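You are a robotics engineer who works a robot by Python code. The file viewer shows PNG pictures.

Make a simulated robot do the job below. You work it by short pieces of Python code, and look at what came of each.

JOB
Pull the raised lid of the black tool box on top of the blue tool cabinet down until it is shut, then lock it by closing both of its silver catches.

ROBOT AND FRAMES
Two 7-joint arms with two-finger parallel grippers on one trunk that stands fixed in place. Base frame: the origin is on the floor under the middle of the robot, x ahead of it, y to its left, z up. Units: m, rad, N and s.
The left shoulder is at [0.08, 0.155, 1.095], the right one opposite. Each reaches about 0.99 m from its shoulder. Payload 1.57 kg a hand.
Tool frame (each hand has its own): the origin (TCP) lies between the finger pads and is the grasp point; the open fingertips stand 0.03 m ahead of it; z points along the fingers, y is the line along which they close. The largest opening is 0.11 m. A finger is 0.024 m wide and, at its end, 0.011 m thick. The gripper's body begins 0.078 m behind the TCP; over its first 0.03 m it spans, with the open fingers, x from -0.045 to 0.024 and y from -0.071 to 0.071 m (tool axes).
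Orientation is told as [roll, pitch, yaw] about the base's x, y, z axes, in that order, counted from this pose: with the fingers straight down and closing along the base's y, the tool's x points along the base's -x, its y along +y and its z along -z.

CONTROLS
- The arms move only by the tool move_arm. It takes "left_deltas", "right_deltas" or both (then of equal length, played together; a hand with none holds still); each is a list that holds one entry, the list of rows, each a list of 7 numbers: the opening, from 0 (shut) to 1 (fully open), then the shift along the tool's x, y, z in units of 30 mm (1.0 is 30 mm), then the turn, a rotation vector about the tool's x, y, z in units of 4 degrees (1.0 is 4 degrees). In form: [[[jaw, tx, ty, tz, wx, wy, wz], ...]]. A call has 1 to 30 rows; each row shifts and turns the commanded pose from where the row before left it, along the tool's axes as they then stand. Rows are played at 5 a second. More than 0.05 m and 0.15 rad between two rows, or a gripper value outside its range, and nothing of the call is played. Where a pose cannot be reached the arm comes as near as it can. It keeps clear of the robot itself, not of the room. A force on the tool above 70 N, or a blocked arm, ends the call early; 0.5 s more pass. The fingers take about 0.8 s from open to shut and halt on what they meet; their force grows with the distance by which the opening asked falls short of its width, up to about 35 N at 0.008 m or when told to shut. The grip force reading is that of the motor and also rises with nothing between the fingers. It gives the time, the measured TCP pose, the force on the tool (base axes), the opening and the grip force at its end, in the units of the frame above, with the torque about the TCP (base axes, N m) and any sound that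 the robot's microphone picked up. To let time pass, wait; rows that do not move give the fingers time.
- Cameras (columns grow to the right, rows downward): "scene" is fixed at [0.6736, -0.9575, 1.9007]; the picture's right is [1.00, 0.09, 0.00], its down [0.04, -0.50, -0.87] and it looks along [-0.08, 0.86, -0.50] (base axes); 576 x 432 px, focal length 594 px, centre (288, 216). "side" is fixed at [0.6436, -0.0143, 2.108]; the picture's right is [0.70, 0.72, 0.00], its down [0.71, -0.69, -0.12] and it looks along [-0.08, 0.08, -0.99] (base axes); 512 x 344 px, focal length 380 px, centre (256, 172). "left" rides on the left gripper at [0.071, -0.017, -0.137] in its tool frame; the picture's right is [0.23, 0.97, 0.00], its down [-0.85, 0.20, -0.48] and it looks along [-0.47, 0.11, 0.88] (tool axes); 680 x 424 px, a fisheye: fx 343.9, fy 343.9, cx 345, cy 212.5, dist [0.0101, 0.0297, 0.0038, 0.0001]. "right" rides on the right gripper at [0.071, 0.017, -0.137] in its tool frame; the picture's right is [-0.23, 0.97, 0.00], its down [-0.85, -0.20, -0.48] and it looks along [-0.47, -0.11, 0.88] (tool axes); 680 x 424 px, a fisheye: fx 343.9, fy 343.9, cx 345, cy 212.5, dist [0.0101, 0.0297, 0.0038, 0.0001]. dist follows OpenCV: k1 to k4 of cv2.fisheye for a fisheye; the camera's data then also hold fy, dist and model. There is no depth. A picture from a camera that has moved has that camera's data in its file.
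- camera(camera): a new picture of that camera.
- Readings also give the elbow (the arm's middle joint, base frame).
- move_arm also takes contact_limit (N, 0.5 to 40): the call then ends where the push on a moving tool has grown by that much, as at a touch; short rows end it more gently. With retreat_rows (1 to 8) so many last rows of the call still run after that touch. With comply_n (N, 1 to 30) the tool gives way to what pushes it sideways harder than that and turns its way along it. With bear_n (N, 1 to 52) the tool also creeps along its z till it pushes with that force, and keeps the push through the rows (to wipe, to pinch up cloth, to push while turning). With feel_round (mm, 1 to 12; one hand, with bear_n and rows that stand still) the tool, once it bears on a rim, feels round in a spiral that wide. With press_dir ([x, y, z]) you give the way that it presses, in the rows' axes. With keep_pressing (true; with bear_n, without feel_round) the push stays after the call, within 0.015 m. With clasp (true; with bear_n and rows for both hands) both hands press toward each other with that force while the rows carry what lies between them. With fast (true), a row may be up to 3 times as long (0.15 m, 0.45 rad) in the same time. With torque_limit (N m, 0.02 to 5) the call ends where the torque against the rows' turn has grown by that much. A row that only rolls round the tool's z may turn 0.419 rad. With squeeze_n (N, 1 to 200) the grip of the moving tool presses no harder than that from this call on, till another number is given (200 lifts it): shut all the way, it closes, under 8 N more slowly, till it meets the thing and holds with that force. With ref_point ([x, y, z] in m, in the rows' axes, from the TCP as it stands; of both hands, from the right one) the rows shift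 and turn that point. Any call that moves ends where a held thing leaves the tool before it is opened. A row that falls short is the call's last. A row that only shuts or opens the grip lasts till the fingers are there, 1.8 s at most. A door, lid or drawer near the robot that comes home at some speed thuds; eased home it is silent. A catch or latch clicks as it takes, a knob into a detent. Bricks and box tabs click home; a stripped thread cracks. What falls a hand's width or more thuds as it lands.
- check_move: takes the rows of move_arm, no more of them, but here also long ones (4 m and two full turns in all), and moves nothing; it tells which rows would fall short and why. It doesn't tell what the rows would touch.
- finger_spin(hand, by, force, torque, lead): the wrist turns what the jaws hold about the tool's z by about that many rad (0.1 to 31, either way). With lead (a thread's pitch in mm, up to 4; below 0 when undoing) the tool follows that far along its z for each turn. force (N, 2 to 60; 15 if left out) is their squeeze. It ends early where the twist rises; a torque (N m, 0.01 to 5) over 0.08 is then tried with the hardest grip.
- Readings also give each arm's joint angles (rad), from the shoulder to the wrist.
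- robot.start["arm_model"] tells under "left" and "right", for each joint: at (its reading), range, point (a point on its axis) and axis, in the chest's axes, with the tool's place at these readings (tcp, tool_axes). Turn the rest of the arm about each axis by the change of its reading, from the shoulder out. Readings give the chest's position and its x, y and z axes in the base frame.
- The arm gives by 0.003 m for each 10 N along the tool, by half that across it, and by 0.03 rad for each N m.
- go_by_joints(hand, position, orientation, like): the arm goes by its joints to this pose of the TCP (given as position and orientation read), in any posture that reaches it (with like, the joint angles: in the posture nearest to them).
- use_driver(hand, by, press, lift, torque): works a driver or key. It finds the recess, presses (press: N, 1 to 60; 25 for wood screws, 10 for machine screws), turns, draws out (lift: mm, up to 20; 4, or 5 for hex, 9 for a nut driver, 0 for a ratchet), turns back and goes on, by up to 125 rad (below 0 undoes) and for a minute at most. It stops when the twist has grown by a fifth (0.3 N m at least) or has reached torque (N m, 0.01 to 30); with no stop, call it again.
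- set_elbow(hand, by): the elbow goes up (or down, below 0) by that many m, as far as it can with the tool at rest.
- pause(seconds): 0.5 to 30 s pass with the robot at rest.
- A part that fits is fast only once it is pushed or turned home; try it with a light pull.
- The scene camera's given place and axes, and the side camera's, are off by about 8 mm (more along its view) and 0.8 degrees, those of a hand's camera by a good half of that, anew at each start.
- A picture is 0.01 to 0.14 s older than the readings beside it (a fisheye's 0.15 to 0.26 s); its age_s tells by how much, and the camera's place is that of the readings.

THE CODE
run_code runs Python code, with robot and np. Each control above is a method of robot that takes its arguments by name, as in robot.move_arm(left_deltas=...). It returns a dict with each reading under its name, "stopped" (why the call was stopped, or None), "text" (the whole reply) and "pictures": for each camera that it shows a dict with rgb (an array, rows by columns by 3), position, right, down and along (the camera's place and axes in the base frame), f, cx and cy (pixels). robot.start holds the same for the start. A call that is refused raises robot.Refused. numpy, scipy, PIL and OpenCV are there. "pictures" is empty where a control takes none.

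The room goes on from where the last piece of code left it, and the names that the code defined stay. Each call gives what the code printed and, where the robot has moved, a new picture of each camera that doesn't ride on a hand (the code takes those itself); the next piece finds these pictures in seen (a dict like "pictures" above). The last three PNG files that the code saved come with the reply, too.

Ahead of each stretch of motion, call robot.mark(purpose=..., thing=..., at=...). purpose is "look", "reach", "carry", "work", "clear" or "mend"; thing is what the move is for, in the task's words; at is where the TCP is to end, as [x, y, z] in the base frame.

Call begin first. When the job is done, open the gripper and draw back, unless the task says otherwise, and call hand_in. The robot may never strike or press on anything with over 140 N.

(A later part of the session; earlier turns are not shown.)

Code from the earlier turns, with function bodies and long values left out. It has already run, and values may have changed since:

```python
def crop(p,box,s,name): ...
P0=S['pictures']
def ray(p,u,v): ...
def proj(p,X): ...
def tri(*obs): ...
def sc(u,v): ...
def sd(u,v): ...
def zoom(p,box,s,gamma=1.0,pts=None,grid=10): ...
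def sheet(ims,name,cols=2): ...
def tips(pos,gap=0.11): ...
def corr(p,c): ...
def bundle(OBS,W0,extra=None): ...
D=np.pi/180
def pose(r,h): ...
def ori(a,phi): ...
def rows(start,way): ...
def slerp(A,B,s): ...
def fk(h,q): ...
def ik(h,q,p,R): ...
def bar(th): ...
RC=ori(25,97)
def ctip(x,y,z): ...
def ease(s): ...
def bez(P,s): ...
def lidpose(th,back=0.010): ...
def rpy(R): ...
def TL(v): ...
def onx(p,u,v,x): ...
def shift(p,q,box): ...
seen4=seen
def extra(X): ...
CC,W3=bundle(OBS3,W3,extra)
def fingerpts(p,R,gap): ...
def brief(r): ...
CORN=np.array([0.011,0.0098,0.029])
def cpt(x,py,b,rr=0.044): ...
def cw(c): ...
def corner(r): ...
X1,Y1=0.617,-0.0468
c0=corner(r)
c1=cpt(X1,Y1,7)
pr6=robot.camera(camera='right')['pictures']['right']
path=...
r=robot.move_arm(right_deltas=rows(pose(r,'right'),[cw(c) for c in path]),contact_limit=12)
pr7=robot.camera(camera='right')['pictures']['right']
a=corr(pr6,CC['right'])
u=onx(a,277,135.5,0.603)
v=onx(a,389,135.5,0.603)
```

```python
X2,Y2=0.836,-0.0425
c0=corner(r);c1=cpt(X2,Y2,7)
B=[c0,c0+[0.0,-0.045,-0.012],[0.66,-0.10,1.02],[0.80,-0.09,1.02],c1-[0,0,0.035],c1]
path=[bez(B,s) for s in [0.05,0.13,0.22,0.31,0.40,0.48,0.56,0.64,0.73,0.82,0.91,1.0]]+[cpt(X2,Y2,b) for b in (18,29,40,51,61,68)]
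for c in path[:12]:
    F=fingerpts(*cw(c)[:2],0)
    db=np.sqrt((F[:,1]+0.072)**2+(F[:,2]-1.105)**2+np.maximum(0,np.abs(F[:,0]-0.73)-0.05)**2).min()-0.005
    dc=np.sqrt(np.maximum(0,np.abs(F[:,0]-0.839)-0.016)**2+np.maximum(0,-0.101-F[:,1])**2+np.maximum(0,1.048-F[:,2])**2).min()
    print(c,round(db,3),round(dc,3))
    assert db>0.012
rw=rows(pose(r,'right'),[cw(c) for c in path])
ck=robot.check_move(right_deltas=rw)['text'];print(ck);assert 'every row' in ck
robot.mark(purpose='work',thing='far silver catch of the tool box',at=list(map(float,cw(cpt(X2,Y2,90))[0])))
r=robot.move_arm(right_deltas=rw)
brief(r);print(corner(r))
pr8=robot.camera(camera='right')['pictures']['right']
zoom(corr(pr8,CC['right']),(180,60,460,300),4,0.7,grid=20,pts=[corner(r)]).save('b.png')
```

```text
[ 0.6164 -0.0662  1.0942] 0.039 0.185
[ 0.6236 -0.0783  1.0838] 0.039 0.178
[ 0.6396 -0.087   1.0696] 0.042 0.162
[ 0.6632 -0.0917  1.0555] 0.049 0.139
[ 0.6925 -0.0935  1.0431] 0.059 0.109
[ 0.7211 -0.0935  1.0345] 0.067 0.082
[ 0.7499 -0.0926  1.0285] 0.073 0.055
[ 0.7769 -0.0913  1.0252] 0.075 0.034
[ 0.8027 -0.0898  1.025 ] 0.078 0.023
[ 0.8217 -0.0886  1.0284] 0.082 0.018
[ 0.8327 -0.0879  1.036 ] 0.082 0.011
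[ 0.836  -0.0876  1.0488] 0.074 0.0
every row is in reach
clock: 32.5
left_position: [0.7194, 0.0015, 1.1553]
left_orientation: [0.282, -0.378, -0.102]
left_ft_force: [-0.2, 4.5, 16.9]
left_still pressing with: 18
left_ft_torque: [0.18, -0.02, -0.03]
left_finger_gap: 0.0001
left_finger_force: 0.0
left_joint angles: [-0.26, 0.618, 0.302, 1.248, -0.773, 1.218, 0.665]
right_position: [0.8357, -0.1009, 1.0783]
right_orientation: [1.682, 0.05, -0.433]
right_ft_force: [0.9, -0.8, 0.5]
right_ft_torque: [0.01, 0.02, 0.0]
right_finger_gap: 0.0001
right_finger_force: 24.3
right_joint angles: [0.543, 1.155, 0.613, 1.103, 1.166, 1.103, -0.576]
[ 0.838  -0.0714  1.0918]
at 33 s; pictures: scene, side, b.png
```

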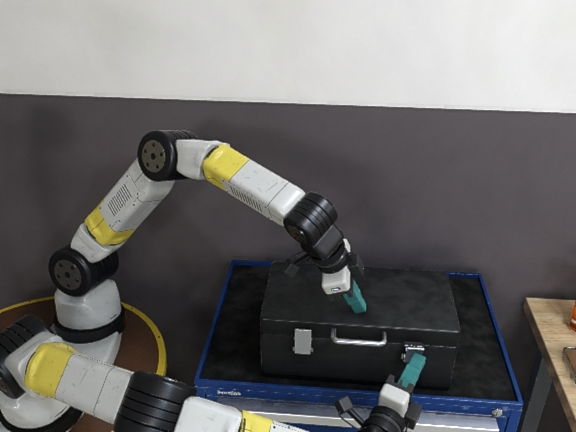

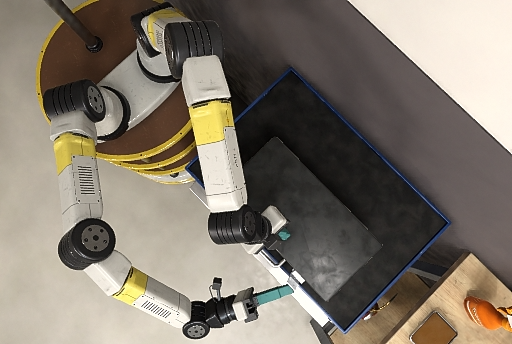

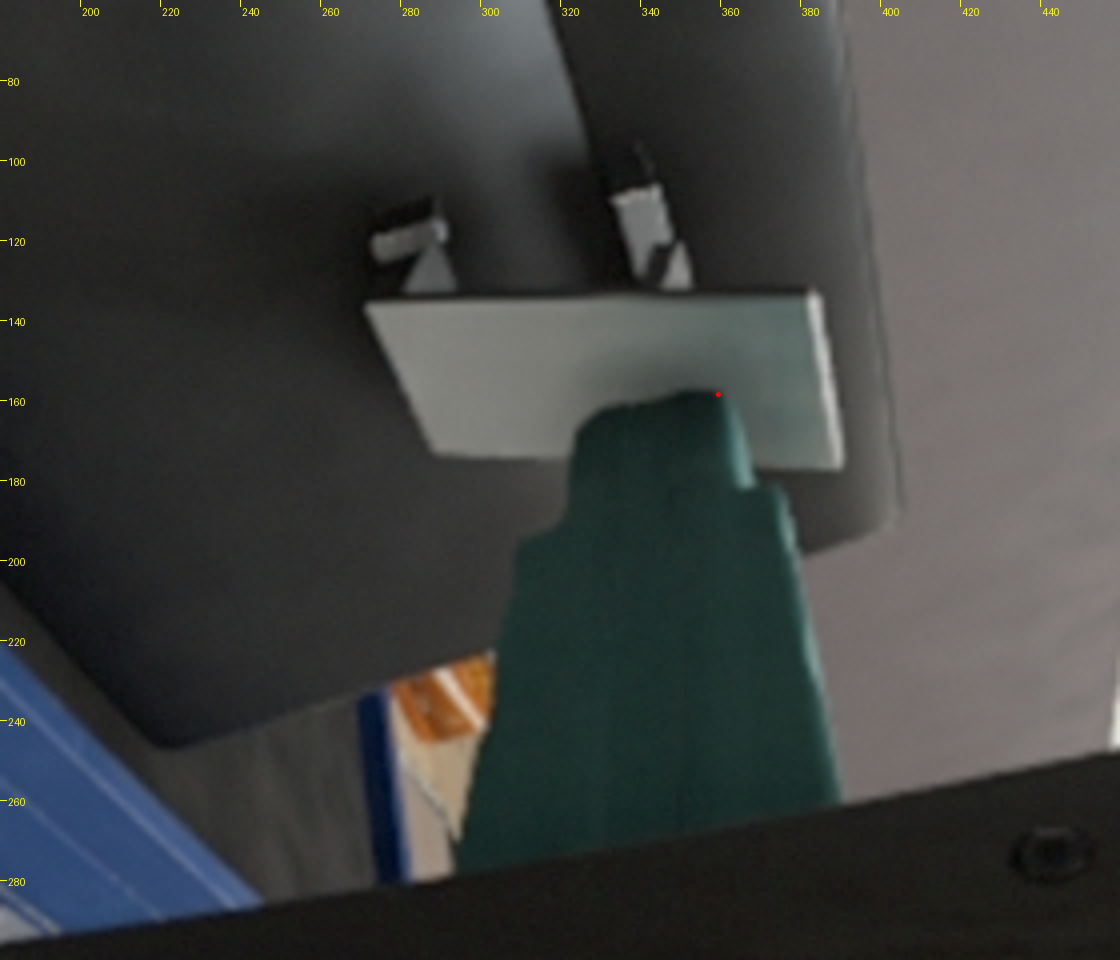

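```python
path=[[0.838,y+0.002,z] for y,z in [(-0.068,1.095),(-0.063,1.0975),(-0.059,1.099),(-0.056,1.0995),(-0.053,1.0995),(-0.050,1.0995),(-0.048,1.0995)]]
r=robot.move_arm(right_deltas=rows(pose(r,'right'),[cw(c) for c in path]),contact_limit=12)
brief(r);print(corner(r))
pr9=robot.camera(camera='right')['pictures']['right']
zoom(corr(pr9,CC['right']),(180,60,460,300),4,0.7,grid=20,pts=[corner(r)]).save('b.png')
```

```text
clock: 34.5
left_position: [0.7194, 0.0018, 1.1552]
left_orientation: [0.284, -0.377, -0.101]
left_ft_force: [-1.1, 4.6, 17.9]
left_still pressing with: 18
left_ft_torque: [0.21, 0.03, 0.03]
left_finger_gap: 0.0001
left_finger_force: 0.0
left_joint angles: [-0.26, 0.62, 0.3, 1.246, -0.775, 1.22, 0.665]
right_position: [0.8329, -0.0855, 1.0866]
right_orientation: [1.675, 0.052, -0.44]
right_ft_force: [-0.7, -1.4, -1.3]
right_ft_torque: [-0.07, 0.05, -0.03]
right_finger_gap: 0.0001
right_finger_force: 24.2
right_joint angles: [0.536, 1.133, 0.627, 1.147, 1.183, 1.061, -0.595]
heard: click
stopped in row 7 (right hand): the force on the tool changed by as much as was asked; the commanded pose now lies on the row's line, as far along as the tool got
[ 0.8354 -0.0559  1.0999]
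at 35 s; pictures: scene, side, b.png
```

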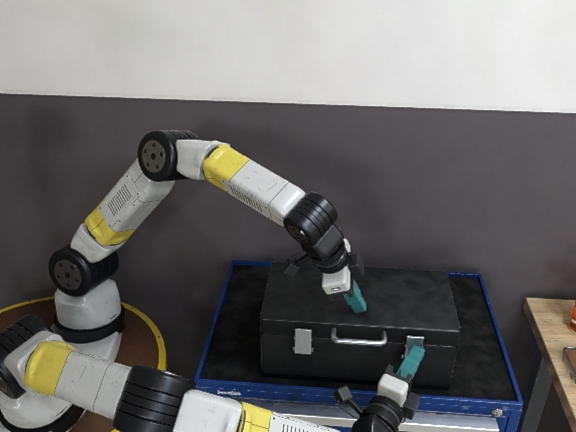

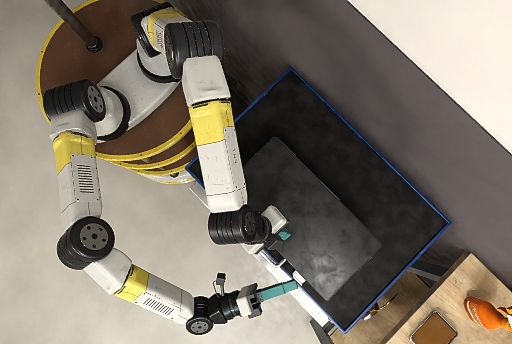

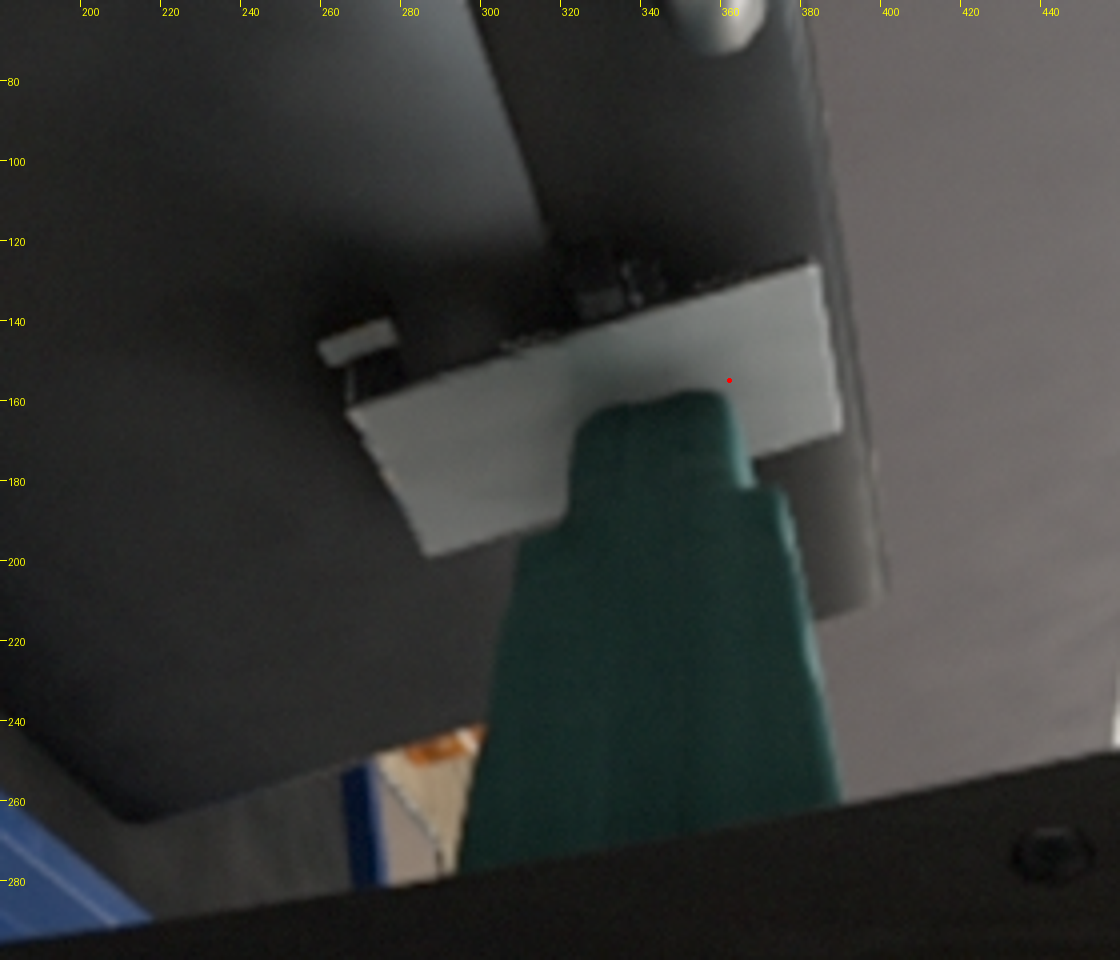

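```python
pl,Rl=pose(r,'left');pr,Rr_=pose(r,'right')
ss=np.linspace(0,1,10)[1:]
wl=[(bez([pl,pl+[0,0,0.06],pl+[-0.06,0,0.13]],ease(s)),Rl,float(np.clip((s-0.25)/0.55,0,1))) for s in ss]
wr=[(pr+np.array([-0.07,-0.14,0.0])*ease(s),Rr_,float(np.clip((s-0.25)/0.55,0,1))) for s in ss]
a,b=rows((pl,Rl),wl),rows((pr,Rr_),wr)
ck=robot.check_move(left_deltas=a,right_deltas=b)['text'];print(ck);assert 'every row' in ck
robot.mark(purpose='clear',thing='black tool box',at=list(map(float,wr[-1][0])))
r=robot.move_arm(left_deltas=a,right_deltas=b)
brief(r)
pr10=robot.camera(camera='right')['pictures']['right'];sc10=robot.camera(camera='scene')['pictures']['scene']
zoom(pr10,(0,0,680,424),2,0.7,grid=0).save('b.png')
zoom(sc10,(240,245,480,405),5,0.7,grid=20).save('a.png')
```

```text
every row is in reach
clock: 36.8
left_position: [0.6592, -0.0001, 1.2772]
left_orientation: [0.282, -0.371, -0.1]
left_ft_force: [0.1, 1.0, 0.2]
left_ft_torque: [0.0, 0.03, -0.01]
left_finger_gap: 0.1098
left_finger_force: 0.1
left_joint angles: [-0.321, 0.466, 0.321, 1.15, -0.702, 1.457, 0.574]
right_position: [0.7647, -0.228, 1.0852]
right_orientation: [1.682, 0.054, -0.432]
right_ft_force: [-0.2, -0.1, -0.9]
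right_ft_torque: [0.01, 0.03, 0.01]
right_finger_gap: 0.1099
right_finger_force: 0.0
right_joint angles: [0.775, 1.054, 0.593, 1.234, 1.107, 1.278, -0.574]
at 37 s; pictures: scene, side, b.png, a.png
```

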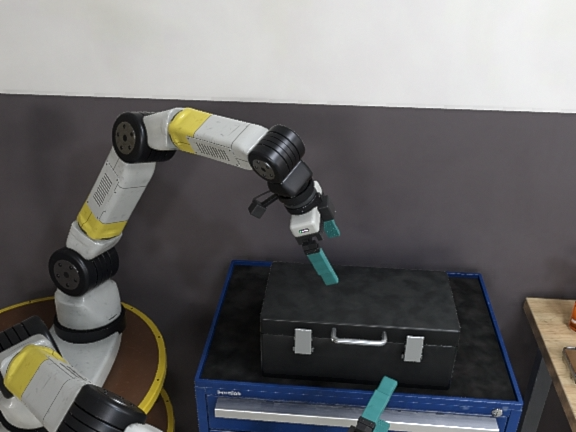

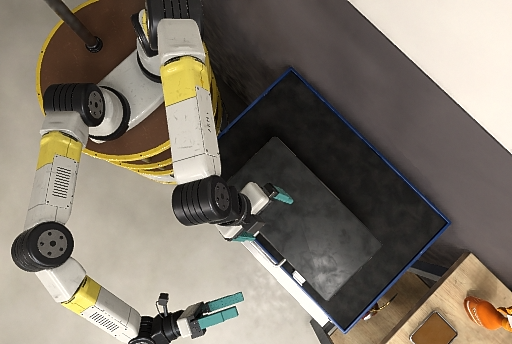

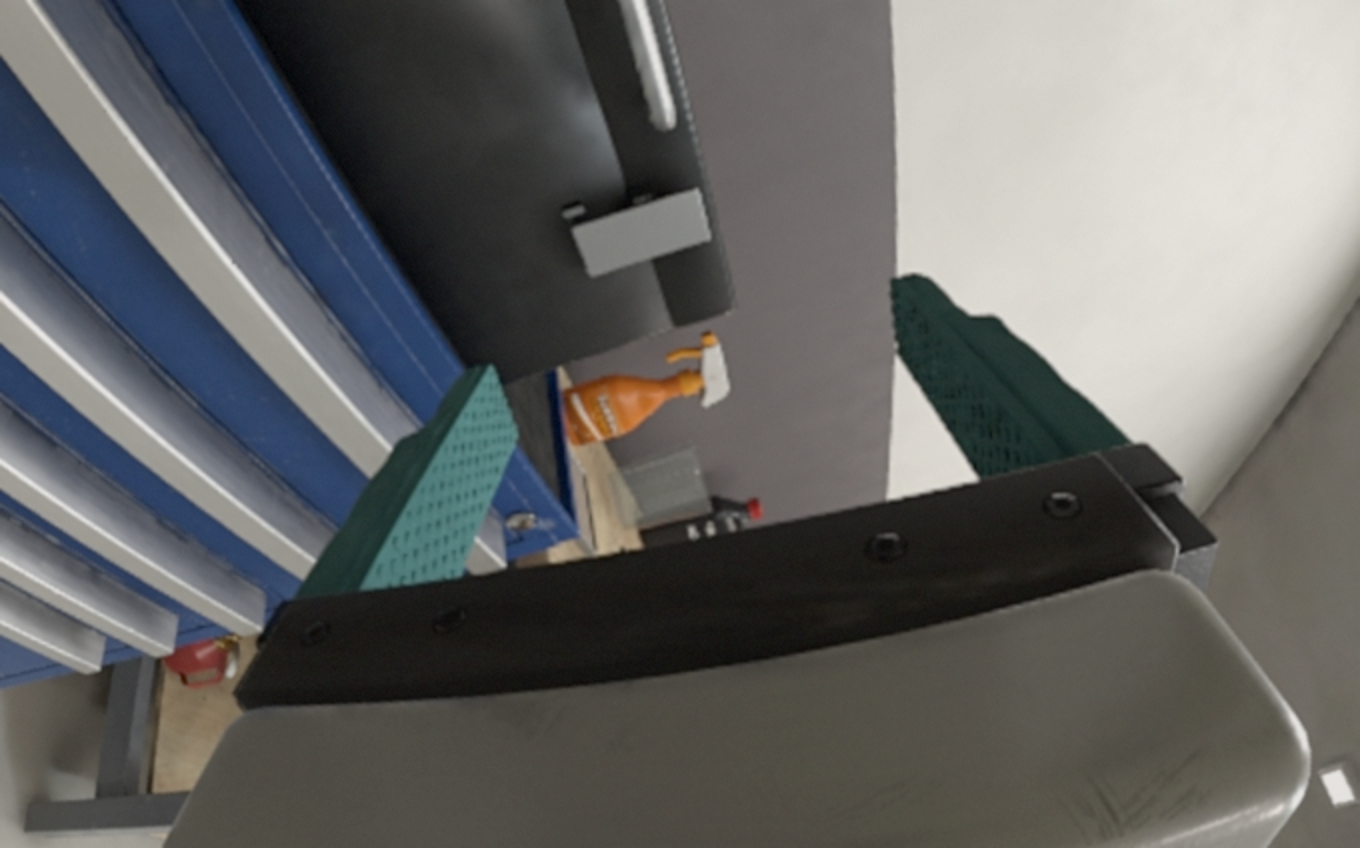

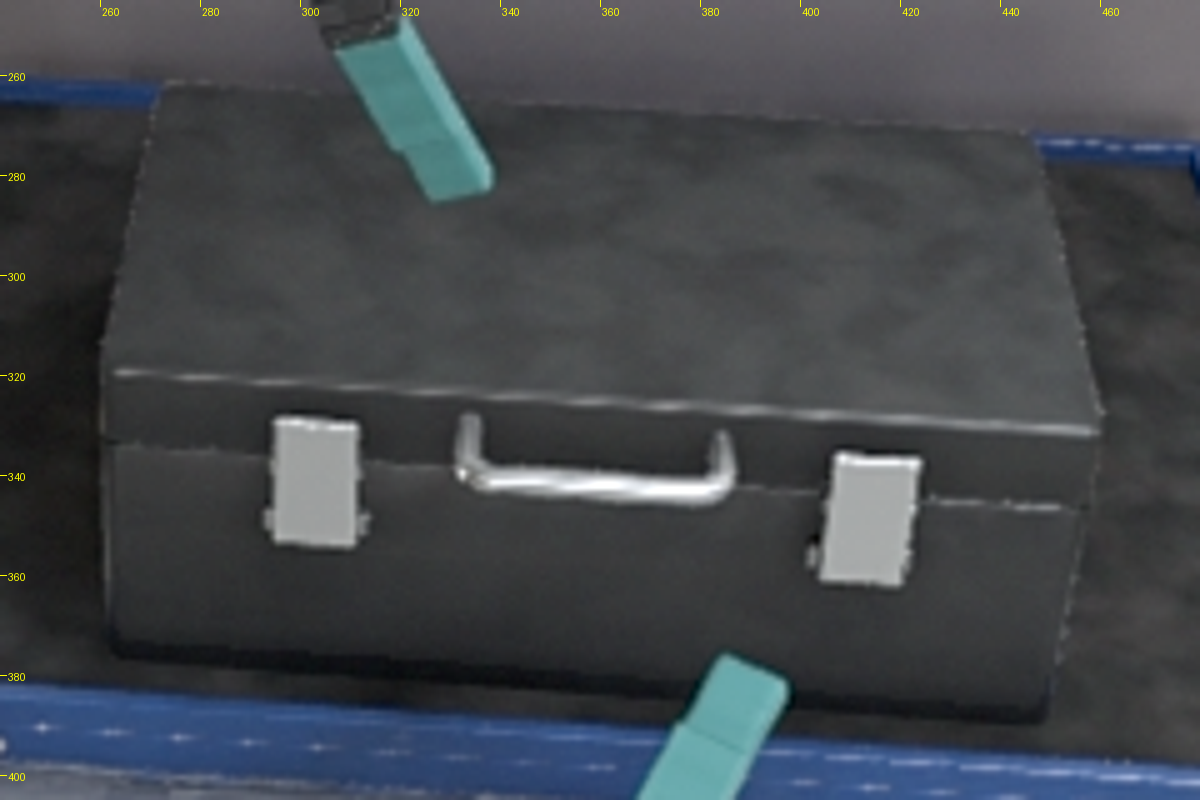

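Request:
hand_in()

```text
Handed in.
```

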